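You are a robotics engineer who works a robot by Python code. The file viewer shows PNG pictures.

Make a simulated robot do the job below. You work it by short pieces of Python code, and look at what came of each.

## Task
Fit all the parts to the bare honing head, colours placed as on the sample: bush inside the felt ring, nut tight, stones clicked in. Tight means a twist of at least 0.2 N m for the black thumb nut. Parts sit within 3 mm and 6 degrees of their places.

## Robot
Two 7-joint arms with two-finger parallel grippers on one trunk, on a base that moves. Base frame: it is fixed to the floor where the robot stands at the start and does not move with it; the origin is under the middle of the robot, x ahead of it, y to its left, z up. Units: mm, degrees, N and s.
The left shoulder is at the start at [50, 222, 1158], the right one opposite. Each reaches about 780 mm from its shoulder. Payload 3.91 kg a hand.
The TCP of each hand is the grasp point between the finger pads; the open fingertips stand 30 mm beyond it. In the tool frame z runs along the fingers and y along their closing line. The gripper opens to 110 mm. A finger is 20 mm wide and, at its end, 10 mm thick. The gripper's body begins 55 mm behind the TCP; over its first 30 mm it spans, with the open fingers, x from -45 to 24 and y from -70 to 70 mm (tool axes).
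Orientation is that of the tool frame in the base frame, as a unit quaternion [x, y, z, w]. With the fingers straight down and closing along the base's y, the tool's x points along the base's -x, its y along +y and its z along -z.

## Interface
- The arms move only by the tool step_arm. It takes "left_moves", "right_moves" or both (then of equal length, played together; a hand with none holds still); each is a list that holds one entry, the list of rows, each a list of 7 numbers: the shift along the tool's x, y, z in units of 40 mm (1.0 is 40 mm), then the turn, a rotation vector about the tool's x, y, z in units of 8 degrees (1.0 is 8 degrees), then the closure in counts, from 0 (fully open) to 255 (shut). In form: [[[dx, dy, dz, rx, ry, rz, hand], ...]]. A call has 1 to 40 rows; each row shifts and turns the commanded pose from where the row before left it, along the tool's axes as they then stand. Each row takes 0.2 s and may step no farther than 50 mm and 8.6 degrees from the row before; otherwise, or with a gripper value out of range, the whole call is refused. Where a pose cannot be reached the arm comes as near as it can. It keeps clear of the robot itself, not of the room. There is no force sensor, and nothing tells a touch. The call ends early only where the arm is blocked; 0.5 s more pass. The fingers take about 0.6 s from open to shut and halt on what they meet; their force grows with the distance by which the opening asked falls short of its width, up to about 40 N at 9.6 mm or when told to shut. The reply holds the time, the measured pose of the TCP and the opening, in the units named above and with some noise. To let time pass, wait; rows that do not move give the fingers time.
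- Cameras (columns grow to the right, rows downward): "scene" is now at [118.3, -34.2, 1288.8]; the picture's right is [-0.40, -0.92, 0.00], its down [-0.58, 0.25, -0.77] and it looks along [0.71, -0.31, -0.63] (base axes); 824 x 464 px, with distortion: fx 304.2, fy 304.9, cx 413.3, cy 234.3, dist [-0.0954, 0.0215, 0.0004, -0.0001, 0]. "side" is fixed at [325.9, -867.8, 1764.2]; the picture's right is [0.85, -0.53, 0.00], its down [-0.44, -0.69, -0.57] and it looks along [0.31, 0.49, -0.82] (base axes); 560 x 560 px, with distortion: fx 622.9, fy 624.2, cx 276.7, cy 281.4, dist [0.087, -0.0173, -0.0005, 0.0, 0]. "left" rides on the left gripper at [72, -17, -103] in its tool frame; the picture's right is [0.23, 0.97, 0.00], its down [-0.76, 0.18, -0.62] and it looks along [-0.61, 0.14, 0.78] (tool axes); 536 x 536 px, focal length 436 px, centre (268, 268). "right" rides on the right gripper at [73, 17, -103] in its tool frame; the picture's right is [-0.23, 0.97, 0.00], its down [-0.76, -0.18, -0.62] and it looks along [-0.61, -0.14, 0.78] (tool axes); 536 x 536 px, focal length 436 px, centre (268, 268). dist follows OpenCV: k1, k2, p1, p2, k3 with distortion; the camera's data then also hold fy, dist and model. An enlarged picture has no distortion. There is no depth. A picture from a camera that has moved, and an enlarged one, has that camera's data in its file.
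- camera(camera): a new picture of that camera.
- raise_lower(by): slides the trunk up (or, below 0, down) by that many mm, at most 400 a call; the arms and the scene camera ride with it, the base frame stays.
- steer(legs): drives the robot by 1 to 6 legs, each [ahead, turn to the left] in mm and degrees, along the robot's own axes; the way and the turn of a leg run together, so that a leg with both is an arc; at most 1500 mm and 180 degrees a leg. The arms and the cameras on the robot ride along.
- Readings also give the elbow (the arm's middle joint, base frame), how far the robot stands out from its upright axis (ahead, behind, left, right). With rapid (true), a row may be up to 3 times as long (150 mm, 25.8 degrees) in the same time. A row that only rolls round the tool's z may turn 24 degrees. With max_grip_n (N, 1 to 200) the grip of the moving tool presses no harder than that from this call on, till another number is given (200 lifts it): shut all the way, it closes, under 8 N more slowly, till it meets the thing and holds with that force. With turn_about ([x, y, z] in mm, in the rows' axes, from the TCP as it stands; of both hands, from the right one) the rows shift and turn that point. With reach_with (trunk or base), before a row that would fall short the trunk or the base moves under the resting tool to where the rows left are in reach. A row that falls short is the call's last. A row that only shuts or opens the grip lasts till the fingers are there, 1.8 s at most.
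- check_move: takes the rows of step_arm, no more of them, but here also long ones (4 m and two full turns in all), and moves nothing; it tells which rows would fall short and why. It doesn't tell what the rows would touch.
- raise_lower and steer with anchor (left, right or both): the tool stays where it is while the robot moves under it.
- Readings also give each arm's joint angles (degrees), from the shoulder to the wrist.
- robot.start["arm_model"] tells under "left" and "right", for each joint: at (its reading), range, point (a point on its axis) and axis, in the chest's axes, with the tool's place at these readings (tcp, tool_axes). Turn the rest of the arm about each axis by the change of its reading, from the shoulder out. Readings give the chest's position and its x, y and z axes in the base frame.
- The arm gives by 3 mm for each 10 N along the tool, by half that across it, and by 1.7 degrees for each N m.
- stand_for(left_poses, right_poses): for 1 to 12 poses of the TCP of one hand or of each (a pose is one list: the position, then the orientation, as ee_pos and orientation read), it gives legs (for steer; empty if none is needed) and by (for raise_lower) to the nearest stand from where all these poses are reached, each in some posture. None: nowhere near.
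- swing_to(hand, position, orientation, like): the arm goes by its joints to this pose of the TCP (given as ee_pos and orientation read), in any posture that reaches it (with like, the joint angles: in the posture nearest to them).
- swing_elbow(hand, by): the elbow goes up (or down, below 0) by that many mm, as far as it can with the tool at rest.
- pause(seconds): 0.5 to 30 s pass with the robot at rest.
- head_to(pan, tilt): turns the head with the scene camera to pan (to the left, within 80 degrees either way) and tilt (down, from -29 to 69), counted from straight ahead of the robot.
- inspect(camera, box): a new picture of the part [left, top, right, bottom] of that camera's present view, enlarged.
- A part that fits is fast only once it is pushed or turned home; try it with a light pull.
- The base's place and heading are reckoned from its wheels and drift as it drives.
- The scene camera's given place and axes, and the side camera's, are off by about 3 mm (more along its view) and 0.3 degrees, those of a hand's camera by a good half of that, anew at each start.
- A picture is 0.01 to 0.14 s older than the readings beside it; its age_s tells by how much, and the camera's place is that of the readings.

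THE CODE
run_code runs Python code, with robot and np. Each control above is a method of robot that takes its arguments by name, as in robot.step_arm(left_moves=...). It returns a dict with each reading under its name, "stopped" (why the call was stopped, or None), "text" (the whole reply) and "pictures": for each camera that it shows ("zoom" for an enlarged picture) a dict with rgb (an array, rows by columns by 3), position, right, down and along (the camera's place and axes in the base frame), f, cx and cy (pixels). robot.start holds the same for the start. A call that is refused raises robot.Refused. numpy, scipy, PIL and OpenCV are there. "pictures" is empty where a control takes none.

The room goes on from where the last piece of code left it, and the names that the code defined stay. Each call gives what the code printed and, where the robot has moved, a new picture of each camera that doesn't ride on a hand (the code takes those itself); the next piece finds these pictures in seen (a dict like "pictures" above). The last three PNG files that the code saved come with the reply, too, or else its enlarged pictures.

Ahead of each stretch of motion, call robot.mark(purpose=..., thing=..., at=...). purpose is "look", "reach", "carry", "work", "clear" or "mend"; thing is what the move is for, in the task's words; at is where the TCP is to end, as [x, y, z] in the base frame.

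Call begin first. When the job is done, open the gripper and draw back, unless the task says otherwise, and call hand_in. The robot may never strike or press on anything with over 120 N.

Request:
begin()

```text
The code runs in /workdir/runs/start0.
t: 0.0
left_ee_pos: [403.2, -4.4, 1186.8]
left_orientation: [-0.001, 1.0, 0.001, 0.0]
left_width: 110.1
left_joint angles: [114.3, 10.0, -79.4, 80.2, 112.0, -107.7, 75.9]
left_elbow: [318.6, 256.1, 1283.0]
right_ee_pos: [341.3, -315.8, 1190.6]
right_orientation: [0.001, 1.0, -0.001, 0.0]
right_width: 110.2
right_joint angles: [-5.3, 129.2, 26.3, 107.5, -47.2, 93.3, -149.9]
right_elbow: [87.7, -444.6, 1351.3]
trunk travel left (down, up): [-400.0, 82.0]
robot x, y, heading: [0.7, 2.5, -0.0]
stands out: [448.0, 293.0, 318.0, 522.0]
chest position: [0.4, -0.7, 1157.4]
chest axes: [[1.0, 0.0, 0.0], [0.0, 1.0, 0.0], [0.0, 0.0, 1.0]]
head pan, tilt: [-23.6, 39.4]
at 0 s; pictures: scene, side
```

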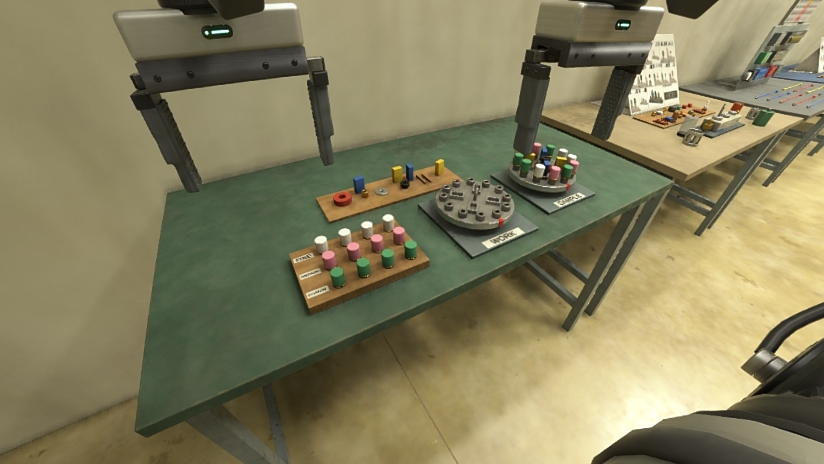

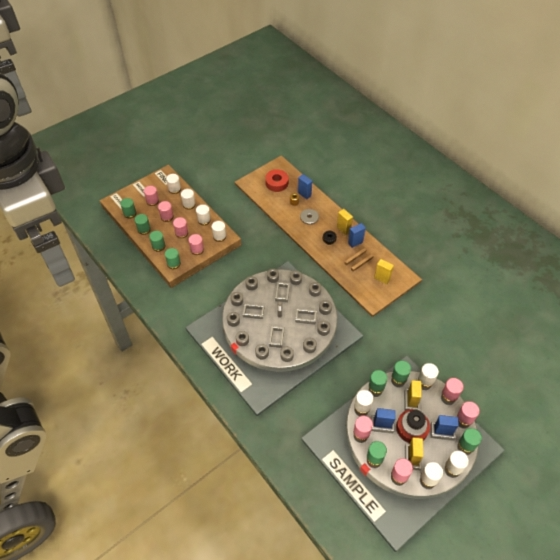

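```python
from PIL import Image
import json
print(robot.start.keys())
print({k:(v if k not in('pictures','text') else None) for k,v in robot.start.items()})
for k,p in robot.start['pictures'].items():
    print(k,{a:b for a,b in p.items() if a!='rgb'})
def save(p,name):
    Image.fromarray(p['rgb']).save(name)
Z={}
def zoom(cam,box,name):
    r=robot.inspect(camera=cam,box=box)
    p=r['pictures']['zoom']; Z[name]=p; save(p,name+'.png'); return p
p=zoom('side',[335,345,495,505],'s_sample')
print({a:b for a,b in p.items() if a!='rgb'},p['rgb'].shape)
p=zoom('side',[210,250,350,390],'s_work')
p=zoom('side',[230,140,430,320],'s_parts')
```

```text
dict_keys(['stopped', 'text', 't', 'left_ee_pos', 'left_orientation', 'left_width', 'left_joint angles', 'left_elbow', 'right_ee_pos', 'right_orientation', 'right_width', 'right_joint angles', 'right_elbow', 'trunk travel left (down, up)', 'robot x, y, heading', 'stands out', 'chest position', 'chest axes', 'head pan, tilt', 'pictures', 'arm_model'])
{'stopped': None, 'text': None, 't': 0.0, 'left_ee_pos': [403.2, -4.4, 1186.8], 'left_orientation': [-0.001, 1.0, 0.001, 0.0], 'left_width': 110.1, 'left_joint angles': [114.3, 10.0, -79.4, 80.2, 112.0, -107.7, 75.9], 'left_elbow': [318.6, 256.1, 1283.0], 'right_ee_pos': [341.3, -315.8, 1190.6], 'right_orientation': [0.001, 1.0, -0.001, 0.0], 'right_width': 110.2, 'right_joint angles': [-5.3, 129.2, 26.3, 107.5, -47.2, 93.3, -149.9], 'right_elbow': [87.7, -444.6, 1351.3], 'trunk travel left (down, up)': [-400.0, 82.0], 'robot x, y, heading': [0.7, 2.5, -0.0], 'stands out': [448.0, 293.0, 318.0, 522.0], 'chest position': [0.4, -0.7, 1157.4], 'chest axes': [[1.0, 0.0, 0.0], [0.0, 1.0, 0.0], [0.0, 0.0, 1.0]], 'head pan, tilt': [-23.6, 39.4], 'pictures': None, 'arm_model': {'left': {'at':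 [114.27, 10.02, -79.44, 80.19, 112.04, -107.65, 75.92], 'range': [[-66.0, 170.0], [-23.0, 147.0], [-147.0, 147.0], [2.0, 144.0], [-164.0, 164.0], [-115.0, 115.0], [-172.0, 172.0]], 'point': [[50.0, 157.8, 0.0], [50.0, 222.2, 0.0], [130.1, 237.8, 36.1], [318.8, 254.6, 125.2], [357.6, 176.2, 160.3], [403.1, -4.8, 219.6], [403.1, -4.8, 164.6]], 'axis': [[0.0, -1.0, 0.0], [-0.4111, 0.0, 0.9116], [-0.8977, -0.1739, -0.4048], [0.4332, -0.1805, -0.883], [-0.2323, 0.9243, -0.3029], [-0.9698, -0.244, -0.0009], [-0.0008, -0.0005, 1.0]], 'slides': [False, False, False, False, False, False, False], 'tcp': [403.2, -4.7, 29.6], 'tool_axes': [[-1.0, -0.0008, -0.0008], [-0.0008, 1.0, 0.0005], [0.0008, 0.0005, -1.0]]}, 'right': {'at': [-5.34, 129.21, 26.34, 107.51, -47.25, 93.26, -149.95], 'range': [[-66.0, 170.0], [-23.0, 147.0], [-147.0, 147.0], [2.0, 144.0], [-164.0, 164.0], [-115.0, 115.0], [-172.0, 172.0]], 'point': [[50.0, -157.8, 0.0], [50.0, -222.2, 0.0], [55.3, -291.4, 56.2], [86.0, -447.2, 192.5], [172.3, -414.2, 211.3], [341.5, -316.1, 222.6], [341.5, -316.2, 167.6]], 'axis': [[0.0, -1.0, 0.0], [-0.9957, 0.0, 0.0931], [0.0589, -0.7749, 0.6294], [-0.3771, 0.5665, 0.7327], [0.8637, 0.5006, 0.0574], [-0.5014, 0.8652, -0.0005], [0.0007, -0.0002, -1.0]], 'slides': [False, False, False, False, False, False, False], 'tcp': [341.6, -316.2, 32.6], 'tool_axes': [[-1.0, -0.0008, -0.0007], [-0.0008, 1.0, -0.0002], [0.0007, -0.0002, -1.0]]}}}
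scene {'position': array([ 118.3,  -34.2, 1288.8]), 'right': array([-0.4007, -0.9162,  0.    ]), 'down': array([-0.5811,  0.2541, -0.7732]), 'along': array([ 0.7084, -0.3098, -0.6342]), 'f': 304.2, 'cx': 413.3, 'cy': 234.3, 'fy': 304.9, 'dist': array([-0.0954,  0.0215,  0.0004, -0.0001,  0.    ]), 'model': 'radial', 'age_s': 0.043}
right {'position': array([ 269.2, -299.6, 1295.3]), 'right': array([ 2.265e-01,  9.740e-01, -8.000e-04]), 'down': array([ 0.7628, -0.1768,  0.622 ]), 'along': array([ 0.6057, -0.1415, -0.783 ]), 'f': 436.4, 'cx': 268.0, 'cy': 268.0, 'age_s': 0.05}
left {'position': array([ 330.4,  -20.9, 1291. ]), 'right': array([-2.276e-01,  9.738e-01,  2.000e-04]), 'down': array([0.7601, 0.1775, 0.6251]), 'along': array([ 0.6087,  0.1424, -0.7805]), 'f': 436.4, 'cx': 268.0, 'cy': 268.0, 'age_s': 0.053}
side {'position': array([ 325.9, -867.8, 1764.2]), 'right': array([ 0.8451, -0.5346,  0.    ]), 'down': array([-0.4376, -0.6918, -0.5745]), 'along': array([ 0.3071,  0.4855, -0.8185]), 'f': 622.9, 'cx': 276.7, 'cy': 281.4, 'fy': 624.2, 'dist': array([ 0.087 , -0.0173, -0.0005,  0.    ,  0.    ]), 'model': 'radial', 'age_s': 0.027}
{'position': array([ 325.9, -867.8, 1764.2]), 'right': array([ 0.8451, -0.5346,  0.    ]), 'down': array([-0.4376, -0.6918, -0.5745]), 'along': array([ 0.3071,  0.4855, -0.8185]), 'f': 2203.6, 'cx': -204.1, 'cy': -221.8, 'age_s': 0.027} (560, 560, 3)
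at 0 s; pictures: s_sample.png, s_work.png, s_parts.png
```

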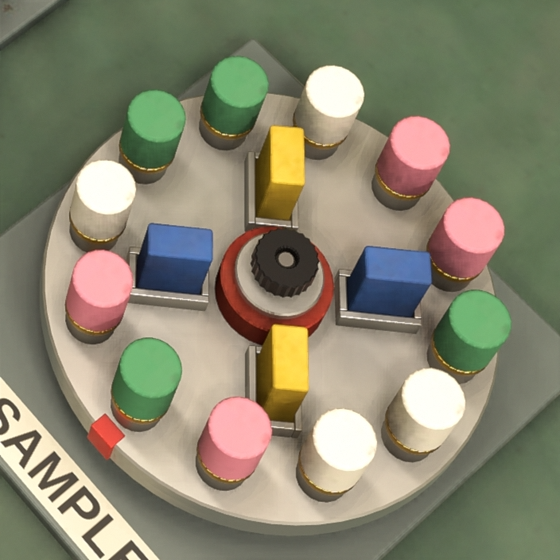

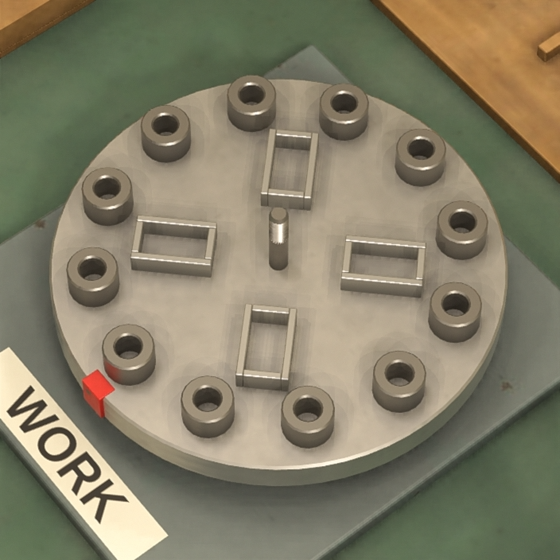

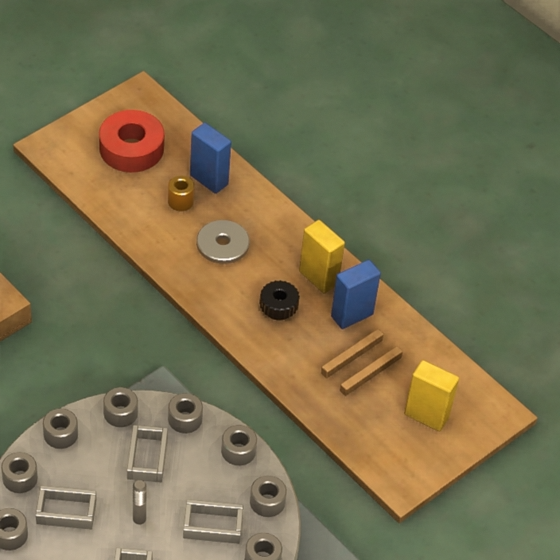

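```python
p=zoom('side',[95,150,245,300],'s_rack')
p=zoom('scene',[280,195,440,320],'c_rack')
print({a:b for a,b in p.items() if a!='rgb'},p['rgb'].shape)
p=zoom('scene',[310,145,470,235],'c_parts')
```

```text
{'position': array([ 118.3,  -34.2, 1288.8]), 'right': array([-0.4007, -0.9162,  0.    ]), 'down': array([-0.5811,  0.2541, -0.7732]), 'along': array([ 0.7084, -0.3098, -0.6342]), 'f': 1095.9, 'cx': 609.8, 'cy': 144.1, 'age_s': 0.043} (460, 824, 3)
at 0 s; pictures: s_rack.png, c_rack.png, c_parts.png
```

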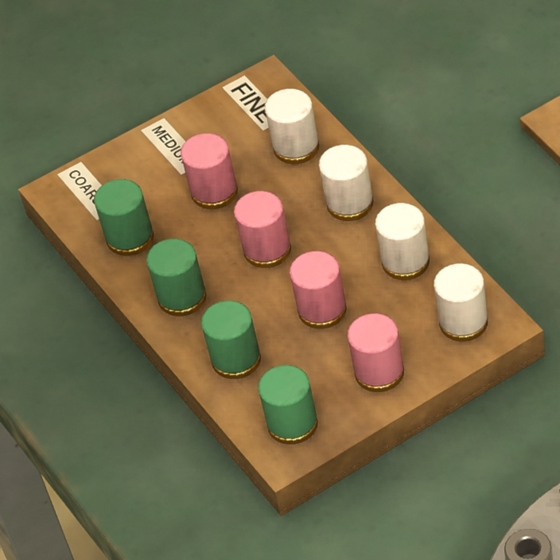

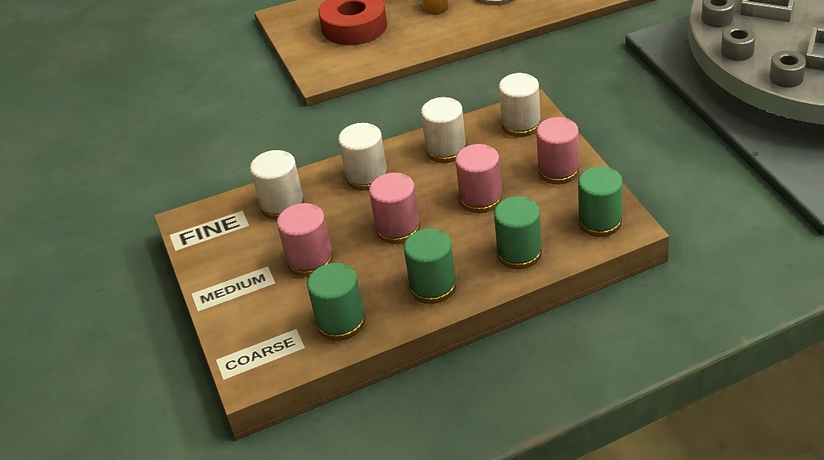

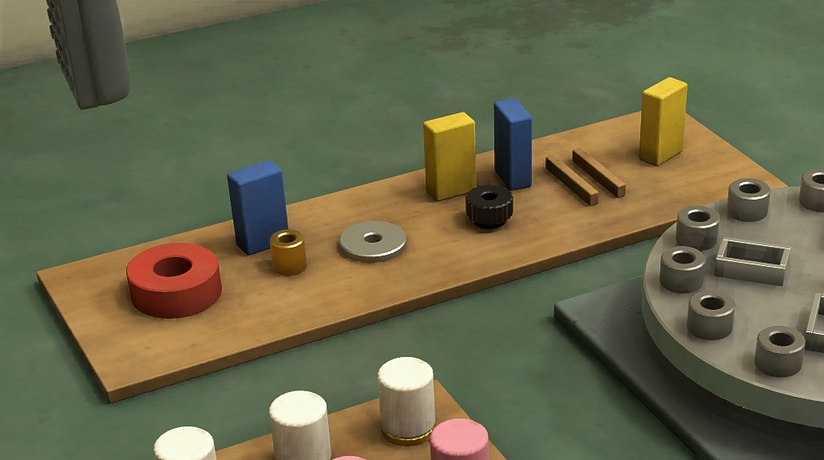

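```python
p=zoom('scene',[490,130,610,215],'c_sample')
p=zoom('scene',[420,165,540,255],'c_work')
a=robot.camera(camera='left')['pictures']['left'];b=robot.camera(camera='right')['pictures']['right']
Z['l0']=a;Z['r0']=b
Image.fromarray(np.hstack([a['rgb'],b['rgb']])).save('hands.png')
```

```text
at 0 s; pictures: c_sample.png, c_work.png, hands.png
```

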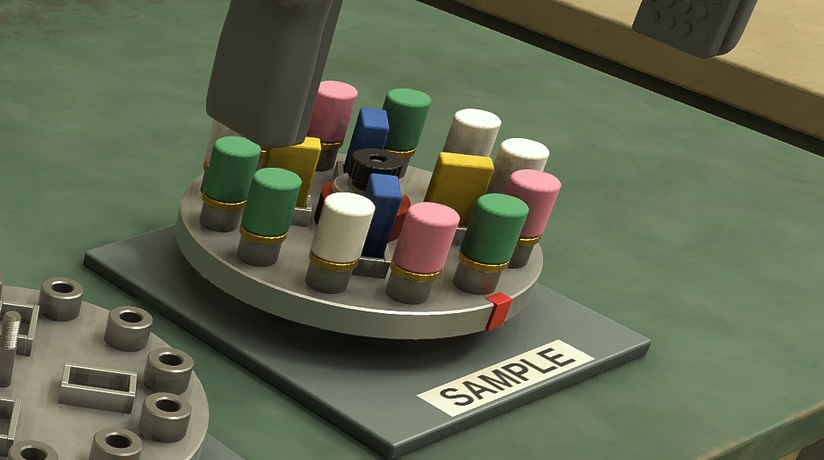

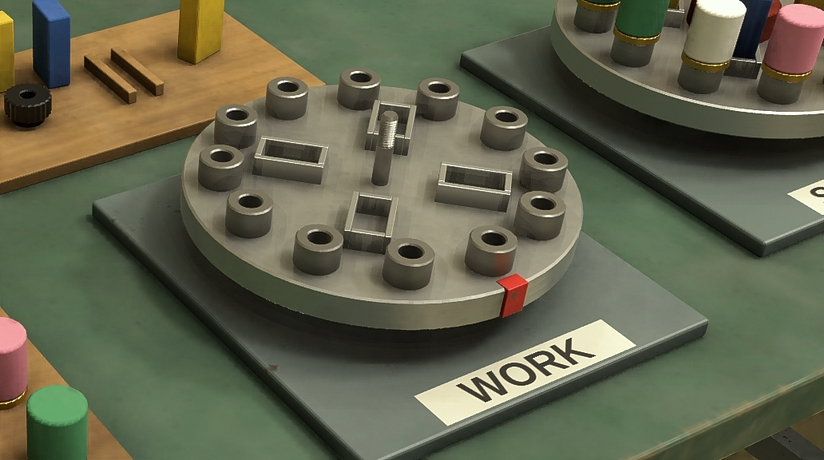

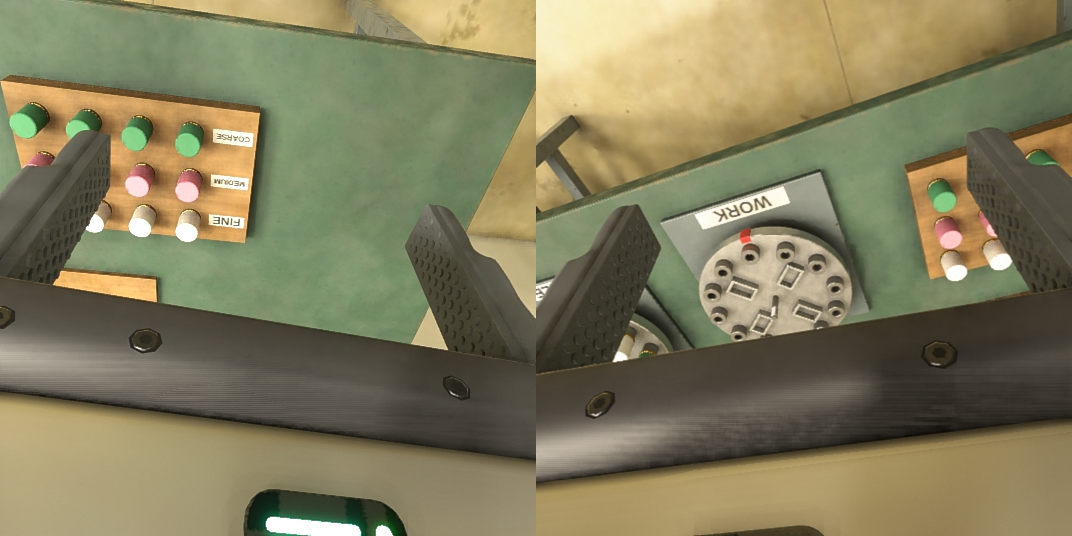

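```python
p=zoom('right',[150,200,330,380],'r_work')
print({a:b for a,b in p.items() if a!='rgb'},p['rgb'].shape)
p=zoom('left',[0,60,270,330],'l_rack')
p=zoom('side',[315,215,409,309],'s_parts2')
```

```text
{'position': array([ 269.2, -299.6, 1295.3]), 'right': array([ 2.265e-01,  9.740e-01, -8.000e-04]), 'down': array([ 0.7628, -0.1768,  0.622 ]), 'along': array([ 0.6057, -0.1415, -0.783 ]), 'f': 1299.5, 'cx': 351.4, 'cy': 202.5, 'age_s': 0.05} (536, 536, 3)
at 0 s; pictures: r_work.png, l_rack.png, s_parts2.png
```

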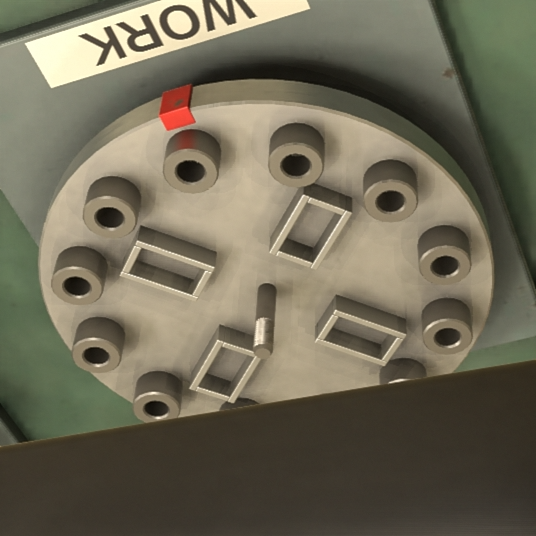

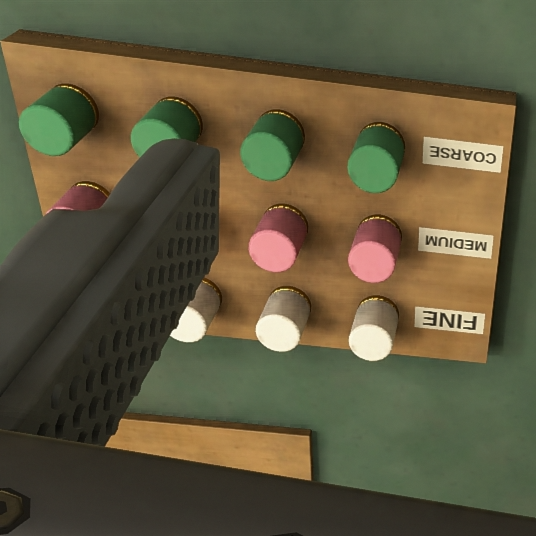

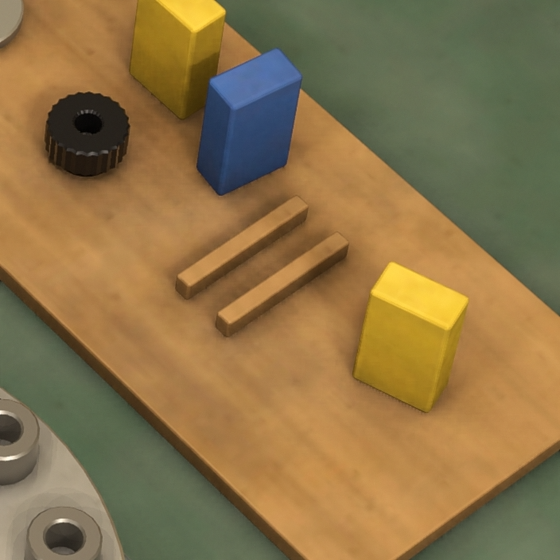

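```python
import cv2
from scipy.optimize import least_squares
from scipy.spatial.transform import Rotation as Rot
np.set_printoptions(precision=2,suppress=True,linewidth=160)
def ray(p,u,v):
    d=p['along']+p['right']*(u-p['cx'])/p['f']+p['down']*(v-p['cy'])/p.get('fy',p['f'])
    return np.array(p['position'],float),d/np.linalg.norm(d)
def proj(p,X):
    X=np.asarray(X,float); d=X-p['position']
    z=d@p['along']
    return np.stack([p['cx']+p['f']*(d@p['right'])/z,p['cy']+p.get('fy',p['f'])*(d@p['down'])/z],-1)
def tri(obs):
    A=np.zeros((3,3));b=np.zeros(3);rs=[]
    for n,u,v in obs:
        o,d=ray(Z[n] if isinstance(n,str) else n,u,v);M=np.eye(3)-np.outer(d,d);A+=M;b+=M@o;rs.append((o,d))
    X=np.linalg.solve(A,b)
    return X,[round(float(np.linalg.norm(np.cross(X-o,d))),1) for o,d in rs]
def onz(n,u,v,z):
    o,d=ray(Z[n] if isinstance(n,str) else n,u,v);return o+d*(z-o[2])/d[2]
# sockets: order start at the red mark
sw=[(128,346),(207,397),(309,408),(399,373),(456,304),(462,221),(421,149),(344,103),(252,95),(166,124),(107,187),(92,268)]
cw=[(493,238),(541,203),(545,158),(505,118),(438,88),(360,78),(287,87),(236,114),(220,155),(249,203),(319,237),(409,251)]
rw={0:(190,169),1:(110,216),2:(76,285),3:(97,355),4:(156,408),8:(447,337),9:(444,265),10:(390,201),11:(295,164)}
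for i in range(12):
    o=[('s_work',*sw[i]),('c_work',*cw[i])]
    if i in rw:o.append(('r_work',*rw[i]))
    print(i,*tri(o))
print('stud',tri([('s_work',279,213),('c_work',389,116),('r_work',263,352)]))
print('white0',tri([('s_rack',289,107),('c_rack',273,164),('l_rack',371,342)]))
print('green0',tri([('s_rack',120,199),('c_rack',333,279),('l_rack',373,171)]))
print('green3',tri([('s_rack',285,386),('c_rack',601,180),('l_rack',46,131)]))
print('ring',tri([('s_parts',131,132),('c_parts',173,266)]))
print('bush',tri([('s_parts',181,185),('c_parts',287,238)]))
print('washer',tri([('s_parts',223,239),('c_parts',373,237)]))
print('nut',tri([('s_parts',280,295),('c_parts',489,196)]))
```

```text
0 [ 542.63 -422.12  907.83] [2.1, 1.8, 3.7]
1 [ 556.93 -458.47  908.01] [2.3, 2.0, 3.9]
2 [ 587.7  -483.85  907.87] [2.5, 1.9, 3.9]
3 [ 626.47 -489.38  907.47] [2.2, 1.9, 3.5]
4 [ 663.27 -475.59  907.71] [2.1, 1.9, 3.5]
5 [ 688.62 -443.02  907.61] [0.8, 0.8]
6 [ 694.85 -404.44  907.74] [0.5, 0.5]
7 [ 680.58 -367.84  908.37] [0.4, 0.4]
8 [ 649.64 -344.72  907.89] [1.6, 1.6, 3.1]
9 [ 610.77 -338.45  907.21] [2.4, 1.3, 3.3]
10 [ 573.76 -352.73  907.98] [2.1, 1.3, 3.1]
11 [ 548.98 -383.23  907.84] [2.0, 1.8, 3.6]
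stud (array([ 618.74, -413.92,  930.41]), [2.3, 1.5, 3.2])
white0 (array([609.54, -47.17, 899.63]), [0.8, 1.6, 2.1])
green0 (array([511.1 , -57.87, 899.31]), [0.4, 1.7, 1.9])
green3 (array([ 526.72, -206.53,  898.83]), [0.7, 1.5, 1.8])
ring (array([ 791.93, -130.67,  875.58]), [0.9, 0.9])
bush (array([ 794.27, -191.09,  875.65]), [0.6, 0.6])
washer (array([ 797.75, -238.19,  863.  ]), [0.7, 0.7])
nut (array([ 797.1 , -305.08,  872.83]), [0.7, 0.7])
at 0 s; pictures: none, as the robot has not moved
```

```python
def undist(p,u,v):
    K=np.array([[p['f'],0,p['cx']],[0,p.get('fy',p['f']),p['cy']],[0,0,1]])
    x=cv2.undistortPoints(np.array([[[u,v]]],float),K,np.array(p['dist']))[0,0]
    return p['cx']+p['f']*x[0],p['cy']+p.get('fy',p['f'])*x[1]
S0=robot.start['pictures']
sc,sd=S0['scene'],S0['side']
print('table corner far-left',tri([(sc,*undist(sc,166,191)),(sd,*undist(sd,270,25))]))
for u,v in [(136,429),(400,313),(672,182)]:
    print(onz(sc,*undist(sc,u,v),850))
for u,v in [(33,134),(170,350),(330,559)]:
    print(onz(sd,*undist(sd,u,v),850))
print('board corner',tri([('s_parts',14,146),('c_parts',107,393)]),tri([('s_parts',143,72),('c_parts',38,272)]))
print('rack corner',tri([('s_rack',20,190),('c_rack',228,415),('l_rack',515,102)]),tri([('s_rack',279,490),('c_rack',668,236)]))
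def q(yaw):  # tool down, yaw about base z from the start orientation
    return (Rot.from_euler('z',yaw,degrees=True)*Rot.from_quat([0,1,0,0])).as_quat().tolist()
poses=[[792,-131,890]+q(0),[830,-180,960]+q(0),[830,-430,960]+q(0),[511,-58,910]+q(0),[618,-414,1000]+q(0),[543,-422,940]+q(0),[688,-443,940]+q(0)]
print(robot.stand_for(right_poses=poses))
p=zoom('side',[0,100,200,560],'s_robot')
```

```text
table corner far-left (array([1064.88,  332.23,  857.3 ]), [3.8, 3.8])
[379.73 260.28 850.  ]
[ 420.51 -141.14  850.  ]
[  520.03 -1097.34   850.  ]
[437.42 268.58 850.  ]
[ 445.07 -348.2   850.  ]
[ 485.42 -750.19  850.  ]
board corner (array([724.85, -80.96, 856.24]), [0.3, 0.3]) (array([841.47, -69.01, 858.42]), [0.4, 0.4])
rack corner (array([475.55,   3.28, 868.92]), [1.3, 1.1, 2.2]) (array([ 503.69, -236.97,  867.95]), [0.9, 0.9])
{'stopped': None, 'text': 'legs: [[0.0, -18.4], [237.2, 0.0], [0.0, 48.4]]\nby: 0.0', 'legs': [[0.0, -18.4], [237.2, 0.0], [0.0, 48.4]], 'by': 0.0, 'pictures': {}}
at 0 s; pictures: scene, side, s_robot.png
```

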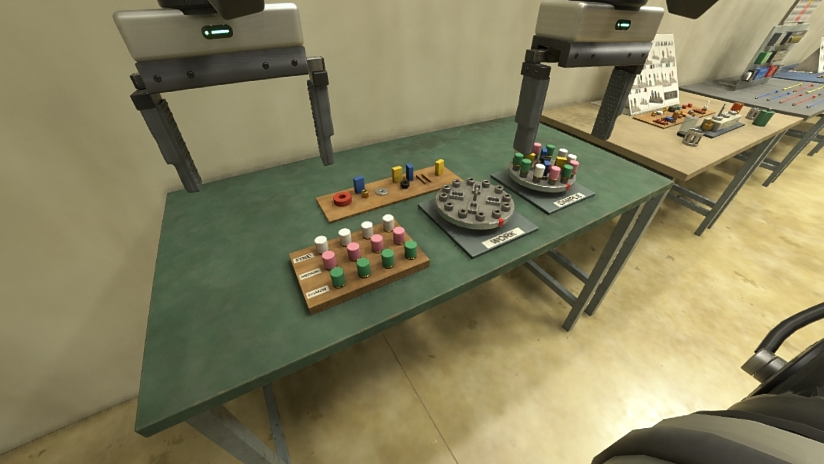

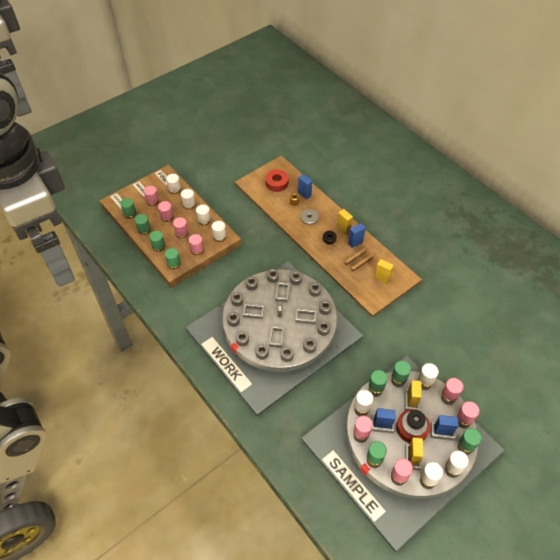

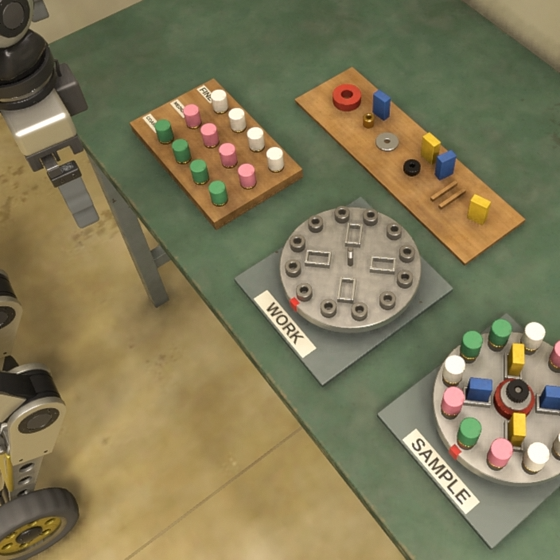

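```python
for name,(u,v) in dict(wheel=(50,530),wheelc=(20,535),link=(41,440),link2=(17,350),tleg=(122,347)).items():
    o,d=ray(sd,*undist(sd,u,v))
    print(name,[ (o+d*(z-o[2])/d[2]).round(0).tolist() for z in (0,100,200,300,400,500,600,700,800)])
p=zoom('side',[0,300,94,560],'s_robot')
r=robot.inspect(camera='side',box=[0,400,94,494]);a=r['pictures']['zoom']['rgb']
r=robot.inspect(camera='side',box=[0,300,94,394]);b=r['pictures']['zoom']['rgb']
Image.fromarray(np.hstack([a,b])).save('s_robot2.png')
r=robot.camera(camera='scene'); Image.fromarray(r['pictures']['scene']['rgb']).resize((1648,928)).save('sc_big.png')
```

```text
wheel [[48.0, -180.0, 0.0], [64.0, -219.0, 100.0], [79.0, -258.0, 200.0], [95.0, -297.0, 300.0], [111.0, -336.0, 400.0], [127.0, -375.0, 500.0], [142.0, -414.0, 600.0], [158.0, -453.0, 700.0], [174.0, -492.0, 800.0]]
wheelc [[-21.0, -149.0, 0.0], [-2.0, -190.0, 100.0], [18.0, -231.0, 200.0], [38.0, -271.0, 300.0], [57.0, -312.0, 400.0], [77.0, -353.0, 500.0], [97.0, -394.0, 600.0], [116.0, -434.0, 700.0], [136.0, -475.0, 800.0]]
link [[112.0, 70.0, 0.0], [124.0, 17.0, 100.0], [136.0, -36.0, 200.0], [148.0, -89.0, 300.0], [160.0, -143.0, 400.0], [172.0, -196.0, 500.0], [184.0, -249.0, 600.0], [197.0, -302.0, 700.0], [209.0, -355.0, 800.0]]
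link2 [[151.0, 394.0, 0.0], [161.0, 323.0, 100.0], [171.0, 251.0, 200.0], [181.0, 180.0, 300.0], [190.0, 108.0, 400.0], [200.0, 37.0, 500.0], [210.0, -35.0, 600.0], [220.0, -106.0, 700.0], [230.0, -178.0, 800.0]]
tleg [[432.0, 227.0, 0.0], [426.0, 165.0, 100.0], [420.0, 103.0, 200.0], [414.0, 41.0, 300.0], [408.0, -21.0, 400.0], [402.0, -83.0, 500.0], [396.0, -145.0, 600.0], [390.0, -207.0, 700.0], [384.0, -269.0, 800.0]]
at 0 s; pictures: s_robot.png, s_robot2.png, sc_big.png
```

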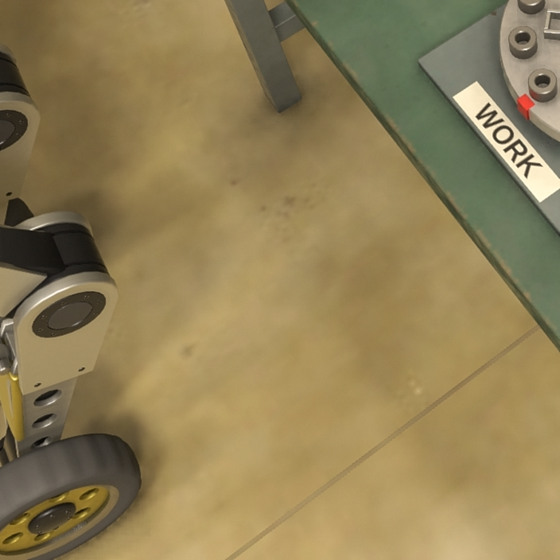

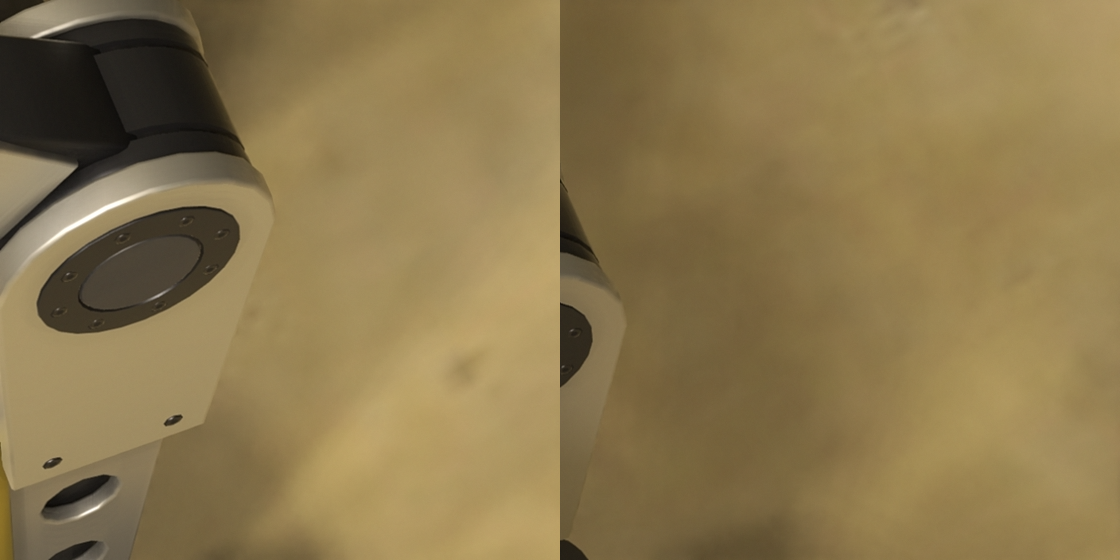

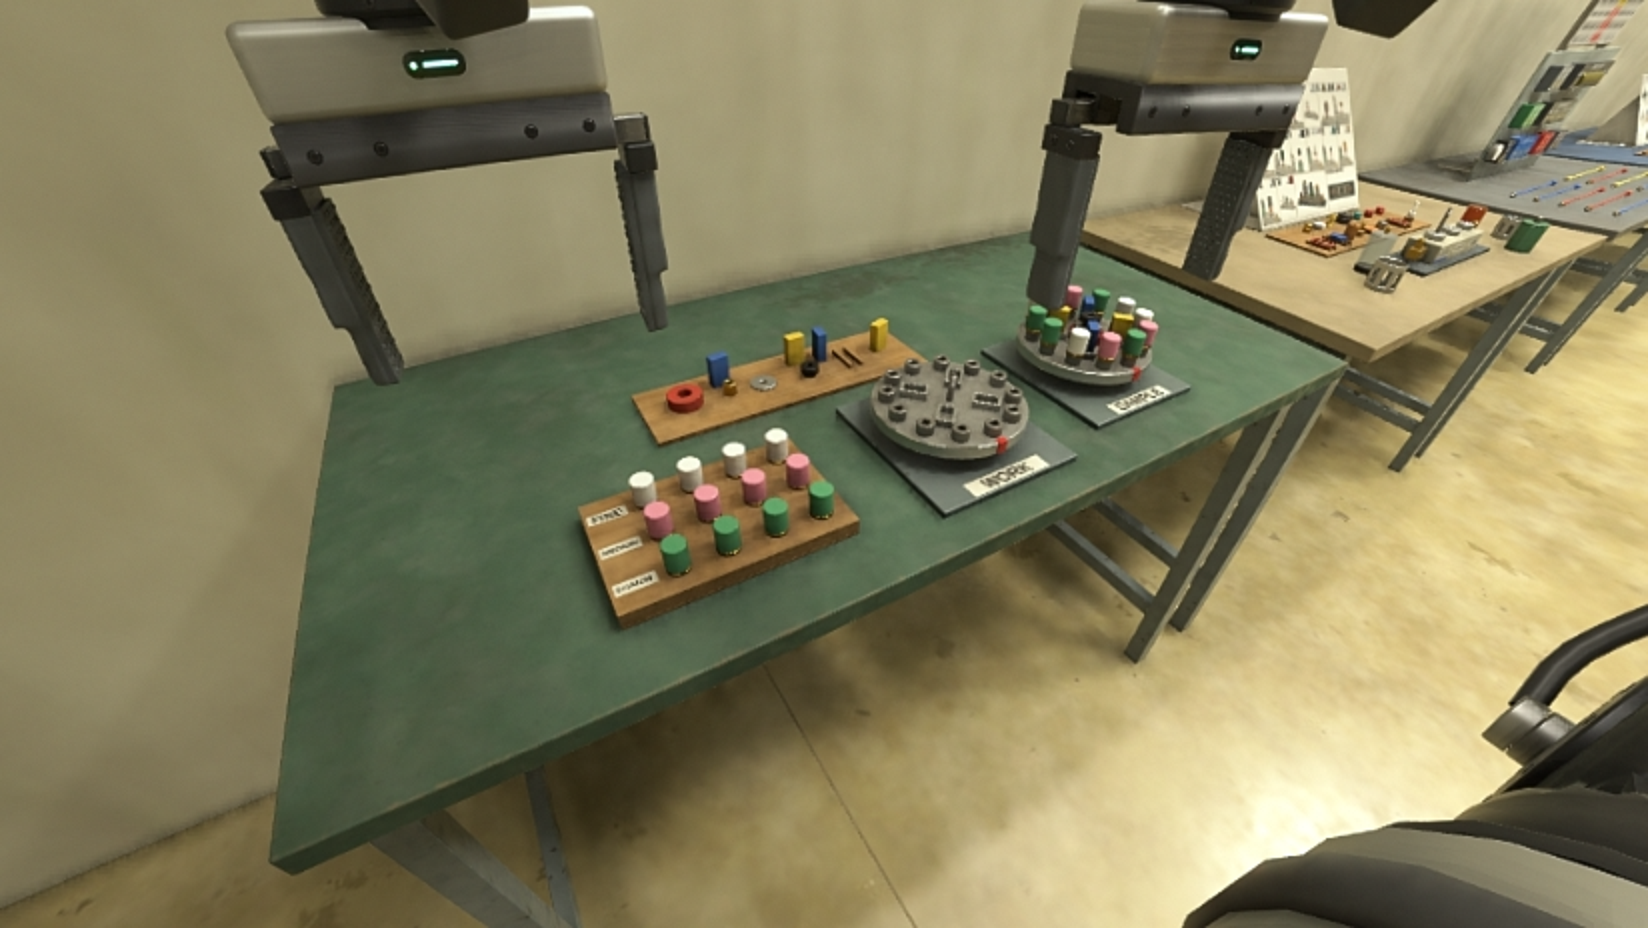

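```python
for nm,a,b in [('blue1',(211,139),(256,172)),('yel1',(323,235),(450,122)),('blue2',(357,276),(513,109)),('yel2',(436,374),(664,87))]:
    print(nm,tri([('s_parts',*a),('c_parts',*b)]))
AM=robot.start['arm_model']['right']
AX=np.array(AM['axis']);AX/=np.linalg.norm(AX,axis=1)[:,None];PT=np.array(AM['point']);Q0=np.array(AM['at']);RG=np.array(AM['range'])
T0=np.eye(4);T0[:3,:3]=Rot.from_matrix(np.array(AM['tool_axes']).T).as_matrix();T0[:3,3]=AM['tcp']
def fk(qd,all_=False):
    T=np.eye(4);pts=[]
    for i in range(7):
        pts.append(T[:3,:3]@PT[i]+T[:3,3])
        R=Rot.from_rotvec(AX[i]*np.radians(qd[i]-Q0[i])).as_matrix()
        M=np.eye(4);M[:3,:3]=R;M[:3,3]=PT[i]-R@PT[i];T=T@M
    return (T@T0,np.array(pts)) if all_ else T@T0
def Rdown(yaw): return Rot.from_euler('z',yaw,degrees=True)*Rot.from_quat([0,1,0,0])
def ik(P,yaw,stand,q0,cz=1157.4,lim7=False):
    Rb=Rot.from_euler('z',stand[2],degrees=True)
    p=Rb.inv().apply(np.array(P)-[stand[0],stand[1],cz]);R=(Rb.inv()*Rdown(yaw)).as_matrix()
    lo,hi=RG[:,0].copy(),RG[:,1].copy()
    if not lim7: lo[6]=-999;hi[6]=999
    def f(qd):
        T=fk(qd)
        return np.r_[T[:3,3]-p,Rot.from_matrix(T[:3,:3]@R.T).as_rotvec()*300,(qd-q0)[:6]*0.003]
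    s=least_squares(f,np.clip(q0,lo+.1,hi-.1),bounds=(lo,hi))
    return s.x,np.linalg.norm(s.fun[:6])
pts={'bush':[794,-191,895],'work':[618,-414,945],'workhi':[618,-414,1010],'ring':[792,-131,892],'g0':[511,-58,910],'g0hi':[511,-58,990],'w3':[625,-196,910],'s0':[543,-422,945],'s3':[626,-489,945],'s3hi':[626,-489,1000],'yel2':[824,-430,910],'blue1':[830,-170,990]}
for stand in [(225,-75,30),(190,-95,30),(215,-70,20)]:
    print(stand);qq=Q0.copy()
    for k,P in pts.items():
        qq,e=ik(P,0,stand,qq);print('  ',k,qq.round(0),round(e,1))
```

```text
blue1 (array([ 821.64, -185.58,  901.01]), [0.2, 0.2])
yel1 (array([ 834.07, -297.46,  901.54]), [1.1, 1.1])
blue2 (array([ 833.64, -335.62,  900.85]), [0.1, 0.1])
yel2 (array([ 827.01, -425.35,  900.52]), [1.1, 1.1])
(225, -75, 30)
   bush [ -53.  129.   19.   95.  -66.   51. -129.] 0.0
   work [ -66.   50.   75.  128. -100.  102. -152.] 0.0
   workhi [ -64.   54.   87.  127.  -92.  113. -149.] 0.0
   ring [ -66.  129.   40.   92.  -74.   59. -119.] 0.0
   g0 [-66. 147.  51. 141. -96.  59. -47.] 0.0
   g0hi [-54. 141.  61. 142. -76.  66. -56.] 0.0
   w3 [-62.  97.  46. 136. -99.  77. -97.] 0.0
   s0 [ -66.   32.   79.  139. -102.  107. -159.] 0.0
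   s3 [ -63.   46.   78.  115. -103.  104. -169.] 0.0
   s3hi [ -64.   50.   88.  115.  -98.  113. -167.] 0.0
   yel2 [ -66.   90.   55.   76.  -87.   79. -164.] 0.0
   blue1 [ -66.  120.   60.   86.  -78.   82. -128.] 0.0
(190, -95, 30)
   bush [ -59.  135.   23.   84.  -58.   52. -135.] 0.0
   work [  -5.  142.  -53.  123.  -39.   28. -175.] 0.0
   workhi [  10.  147.  -53.  123.  -42.   44. -172.] 0.0
   ring [ -62.  147.   21.   81.  -47.   49. -134.] 0.0
   g0 [-65. 147.  50. 133. -91.  57. -57.] 0.0
   g0hi [-54. 142.  58. 134. -74.  66. -65.] 0.0
   w3 [-57. 107.  41. 128. -94.  70. -99.] 0.0
   s0 [ -66.   42.   76.  136. -101.  104. -151.] 0.0
   s3 [ -63.   54.   75.  112. -102.  102. -163.] 0.0
   s3hi [ -63.   57.   84.  111.  -98.  111. -162.] 0.0
   yel2 [ -66.  101.   47.   67.  -78.   74. -166.] 0.0
   blue1 [ -66.  129.   54.   73.  -71.   79. -135.] 0.0
(215, -70, 20)
   bush [ -63.  145.   28.   82.  -55.   52. -137.] 0.0
   work [ -11.  142.  -40.  122.  -42.   30. -172.] 0.0
   workhi [   0.  147.  -40.  121.  -38.   43. -175.] 0.0
   ring [ -66.  147.   36.   84.  -61.   54. -128.] 17.0
   g0 [-66. 147.  55. 135. -91.  58. -64.] 26.8
   g0hi [-66. 147.  72. 134. -78.  74. -64.] 0.3
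   w3 [ -66.  117.   50.  126.  -92.   69. -100.] 0.0
   s0 [ -66.   54.   71.  135.  -99.  100. -150.] 0.0
   s3 [ -64.   66.   69.  110.  -99.   97. -163.] 0.0
   s3hi [ -61.   67.   77.  110.  -95.  107. -162.] 0.0
   yel2 [ -66.  116.   37.   64.  -66.   68. -169.] 0.0
   blue1 [ -65.  143.   48.   71.  -61.   74. -138.] 0.0
at 0 s; pictures: none, as the robot has not moved
```

```python
# fast FK
def rv(a,t):
    K=np.array([[0,-a[2],a[1]],[a[2],0,-a[0]],[-a[1],a[0],0]]);return np.eye(3)+np.sin(t)*K+(1-np.cos(t))*K@K
def fk2(qd):
    R=np.eye(3);t=np.zeros(3);P=[];A=[]
    for i in range(7):
        P.append(R@PT[i]+t);A.append(R@AX[i])
        Ri=rv(AX[i],np.radians(qd[i]-Q0[i]));t=R@(PT[i]-Ri@PT[i])+t;R=R@Ri
    p=R@T0[:3,3]+t;Rt=R@T0[:3,:3];P=np.array(P);A=np.array(A)
    J=np.vstack([np.cross(A,p-P).T,A.T*300])
    return p,Rt,J,P
def solve(p,R,q,it=40):
    q=q.copy()
    for _ in range(it):
        pp,Rt,J,P=fk2(q);e=np.r_[p-pp,Rot.from_matrix(R@Rt.T).as_rotvec()*300]
        if np.linalg.norm(e)<0.05:return q,True
        dq=J.T@np.linalg.solve(J@J.T+25*np.eye(6),e);m=np.abs(dq).max()
        if m>0.3:dq*=0.3/m
        q+=np.degrees(dq)
    return q,False
rng=np.random.default_rng(0)
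def scan(P,yaw,stand,cz,n=60):
    Rb=Rot.from_euler('z',stand[2],degrees=True)
    p=Rb.inv().apply(np.array(P)-[stand[0],stand[1],cz]);R=(Rb.inv()*Rdown(yaw)).as_matrix()
    out=[]
    for _ in range(n):
        q,ok=solve(p,R,rng.uniform(RG[:,0],RG[:,1]))
        q=(q+180)%360-180
        if ok:
            m=min((q-RG[:,0])[[0,1,2,4,5]].min(),(RG[:,1]-q)[:6].min(),q[3]-2)
            if m>0 and q[5]>0: out.append((m,q,fk2(q)[3][3]))
    out.sort(key=lambda x:-x[0]);return out
for stand,cz in [((215,-85,28),1157),((215,-85,28),1235)]:
    print(stand,cz)
    for k,P in pts.items():
        o=scan(P,0,stand,cz)
        if o: print('  ',k,len(o),round(o[0][0]),o[0][1].round(0),o[0][2].round(0))
        else: print('  ',k,'none')
```

```text
(215, -85, 28) 1157
   bush 13 22 [  57.   60.  -57.   90. -106.   93. -127.] [ 193. -471.  -81.]
   work 12 18 [ 105.  122. -103.  126.  -97.   94. -147.] [ -87. -484.  -42.]
   workhi 9 18 [128.  -0. 103. 126.  63.  60.  94.] [ 288. -240.  179.]
   ring 15 26 [  69.   53.  -74.   87. -102.   89. -120.] [ 234. -448.  -64.]
   g0 11 8 [ 117.   28. -131.  136.  -92.   55.  -52.] [ 296. -349.  110.]
   g0hi 5 6 [ 125.   35. -119.  138.  -75.   66.  -60.] [ 263. -380.  137.]
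   w3 13 12 [  95.   78. -108.  132.  -99.   79.  -97.] [ 131. -509.    0.]
   s0 11 5 [ 82.   3.  93. 139.  97.  95.  67.] [ 343. -257.  -44.]
   s3 12 30 [108.  16. 102. 114.  80.  68.  81.] [ 318. -323.   82.]
   s3hi 11 30 [125.  14.  99. 114.  63.  62.  89.] [ 284. -315.  159.]
   yel2 25 37 [ 92.  14. 104.  73.  83.  77. 122.] [ 334. -312.    7.]
   blue1 8 6 [ -60.  130.   46.   80.  -67.   75. -132.] [ 233. -440.   90.]
(215, -85, 28) 1235
   bush 15 45 [  78.   59. -102.   84.  -94.   68. -125.] [ 215. -467.  -39.]
   work 19 21 [  86.  117. -109.  123. -101.   70. -144.] [ -68. -496.    3.]
   workhi 14 18 [ 96.  -1. 101. 126.  92.  78.  83.] [ 347. -238.   27.]
   ring 5 32 [  87.   48. -115.   81.  -88.   62. -120.] [ 261. -432.  -21.]
   g0 10 14 [  44.   40.  -75.  130. -127.   99.  -69.] [ 222. -397. -169.]
   g0hi 5 8 [  91.   40. -105.  136. -100.   80.  -55.] [ 291. -398.   -1.]
   w3 9 18 [   9.   62.  -27.  126. -122.   94. -108.] [  92. -479. -145.]
   s0 14 9 [ 64.  -2. 103. 135. 118.  99.  74.] [ 316. -232. -135.]
   s3 14 33 [ 97.  19. 113. 111.  93.  64.  78.] [ 323. -339.   27.]
   s3hi 18 30 [ 88.  14.  98. 114.  95.  84.  80.] [ 334. -312.  -14.]
   yel2 19 43 [  46.   78.  -63.   67.  -92.   72. -165.] [ 113. -510.  -47.]
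   blue1 13 31 [  82.   56.  -88.   79.  -94.   84. -129.] [ 232. -457.  -26.]
at 0 s; pictures: none, as the robot has not moved
```

```python
p=zoom('side',[368,378,462,472],'s_sample6')
p=zoom('side',[233,268,327,362],'s_work6')
p=zoom('side',[255,160,349,254],'s_parts6')
print(p['f'])
p=zoom('scene',[500,135,590,200],'c_sample6');print(p['f'])
```

```text
3716.9
2033.7
at 0 s; pictures: s_work6.png, s_parts6.png, c_sample6.png
```

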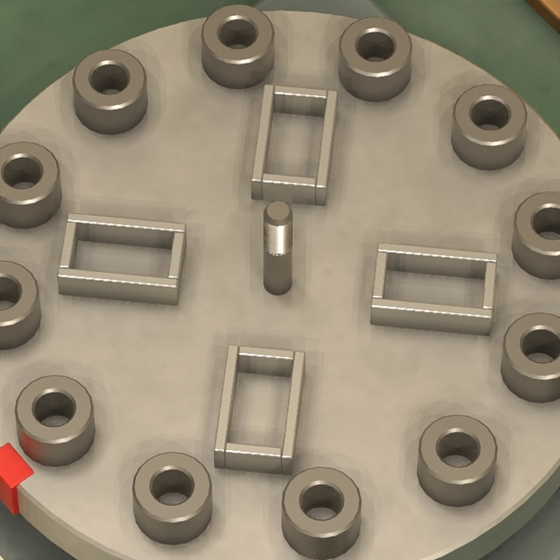

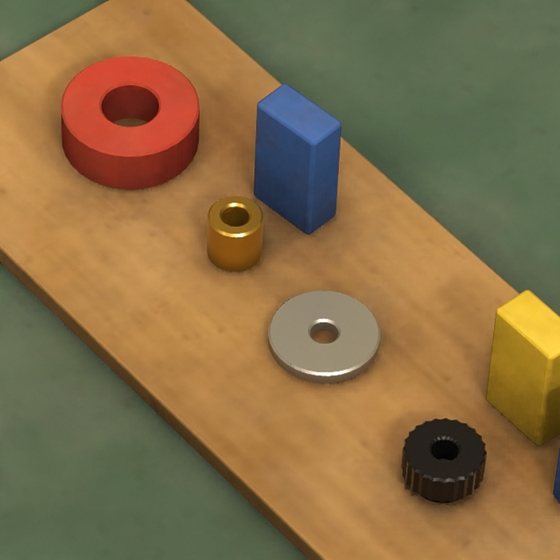

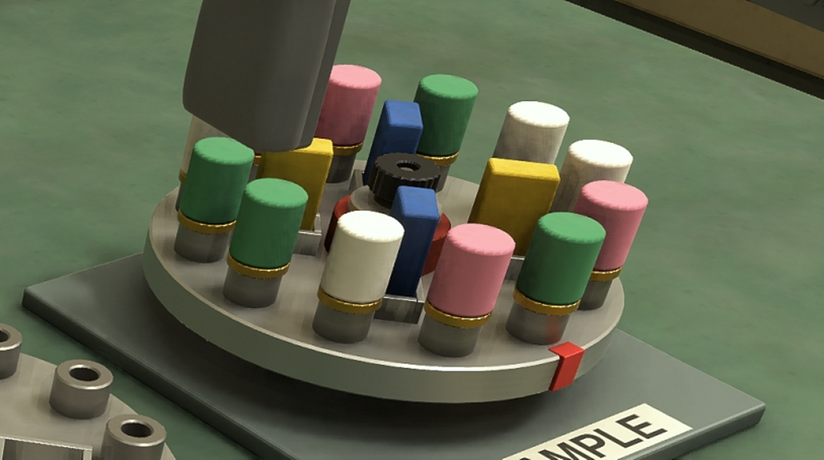

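```python
robot.mark(purpose='reach',thing='bush',at=[794,-191,895])
r=robot.steer(legs=[[0,-30.0],[213,0],[0,60.0]])
print(r['text'])
r=robot.raise_lower(by=60)
print(r['text'])
```

```text
t: 6.0
left_ee_pos: [533.7, 90.4, 1186.3]
left_orientation: [-0.259, 0.966, -0.001, 0.0]
left_width: 110.1
left_joint angles: [114.2, 10.0, -79.4, 80.2, 112.0, -107.7, 76.0]
left_elbow: [328.8, 272.2, 1283.5]
right_ee_pos: [635.1, -210.0, 1190.2]
right_orientation: [-0.258, 0.966, 0.0, 0.0]
right_width: 110.2
right_joint angles: [-5.3, 129.2, 26.4, 107.7, -47.3, 93.2, -149.8]
right_elbow: [479.1, -450.9, 1352.6]
trunk travel left (down, up): [-400.0, 82.0]
robot x, y, heading: [180.4, -108.4, 29.8]
stands out: [448.0, 293.0, 318.0, 522.0]
chest position: [182.0, -107.8, 1158.3]
chest axes: [[0.8664, 0.4994, -0.0001], [-0.4994, 0.8664, -0.0002], [0.0, 0.0002, 1.0]]
head pan, tilt: [-23.6, 39.4]
t: 7.3
left_ee_pos: [533.9, 91.3, 1248.5]
left_orientation: [-0.261, 0.965, -0.001, 0.0]
left_width: 110.1
left_joint angles: [114.0, 10.1, -79.3, 80.5, 111.8, -107.6, 76.1]
left_elbow: [329.2, 272.5, 1343.6]
right_ee_pos: [635.5, -209.7, 1250.0]
right_orientation: [-0.258, 0.966, 0.0, 0.0]
right_width: 110.2
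right_joint angles: [-5.3, 129.1, 26.2, 107.8, -47.3, 93.1, -149.8]
right_elbow: [478.1, -450.5, 1412.1]
trunk travel left (down, up): [-460.0, 22.0]
robot x, y, heading: [180.5, -108.4, 29.8]
stands out: [448.0, 293.0, 318.0, 522.0]
chest position: [181.5, -107.7, 1219.0]
chest axes: [[0.8662, 0.4996, -0.0002], [-0.4996, 0.8662, 0.0001], [0.0002, 0.0, 1.0]]
head pan, tilt: [-23.6, 39.4]
at 7 s; pictures: scene, side
```

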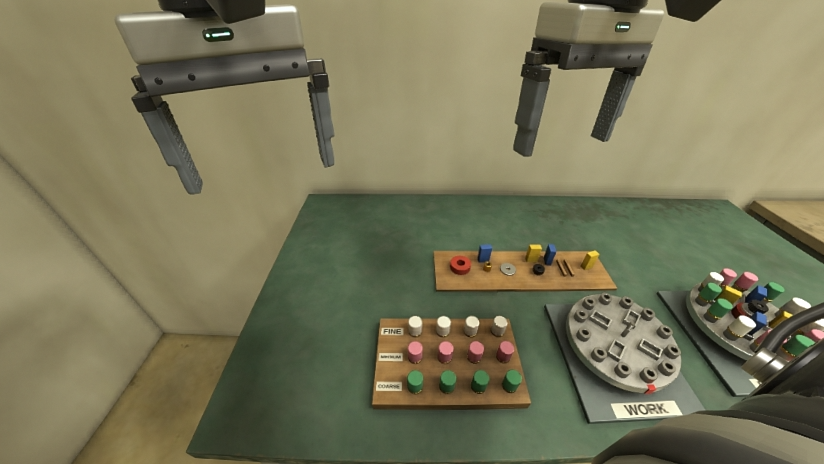

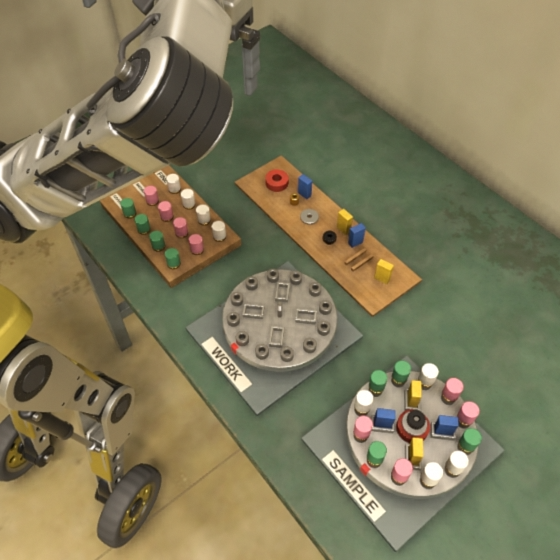

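```python
r=robot.camera(camera='right');print(r['text']);print(r.keys())
Z['r1']=r['pictures']['right'];save(Z['r1'],'r1.png')
print({a:b for a,b in Z['r1'].items() if a!='rgb'})
a=robot.inspect(camera='right',box=[40,180,160,300]);b=robot.inspect(camera='right',box=[410,110,530,230])
print(a.keys())
Image.fromarray(np.hstack([a['pictures']['zoom']['rgb'],b['pictures']['zoom']['rgb']])).save('fing.png')
L=[]
for i in range(20):
    r=robot.camera(camera='right');p=r['pictures']['right'];L.append(np.r_[p['position'],p['along']*1000,p['right']*1000])
L=np.array(L);print(L.std(0),L.mean(0))
```

```text
taken
dict_keys(['stopped', 'text', 'taken', 'pictures'])
{'position': array([ 564.4, -232.4, 1352.5]), 'right': array([-0.29,  0.96, -0.  ]), 'down': array([0.75, 0.23, 0.62]), 'along': array([ 0.6 ,  0.18, -0.78]), 'f': 436.4, 'cx': 268.0, 'cy': 268.0, 'age_s': 0.049}
dict_keys(['stopped', 'text', '4.47 times; it has an f, cx and cy of its own', 'pictures'])
[0. 0. 0. 0. 0. 0. 0. 0. 0.] [ 564.4 -232.4 1352.5  595.7  180.2 -782.7 -289.8  957.1   -0.1]
at 7 s; pictures: r1.png, fing.png
```

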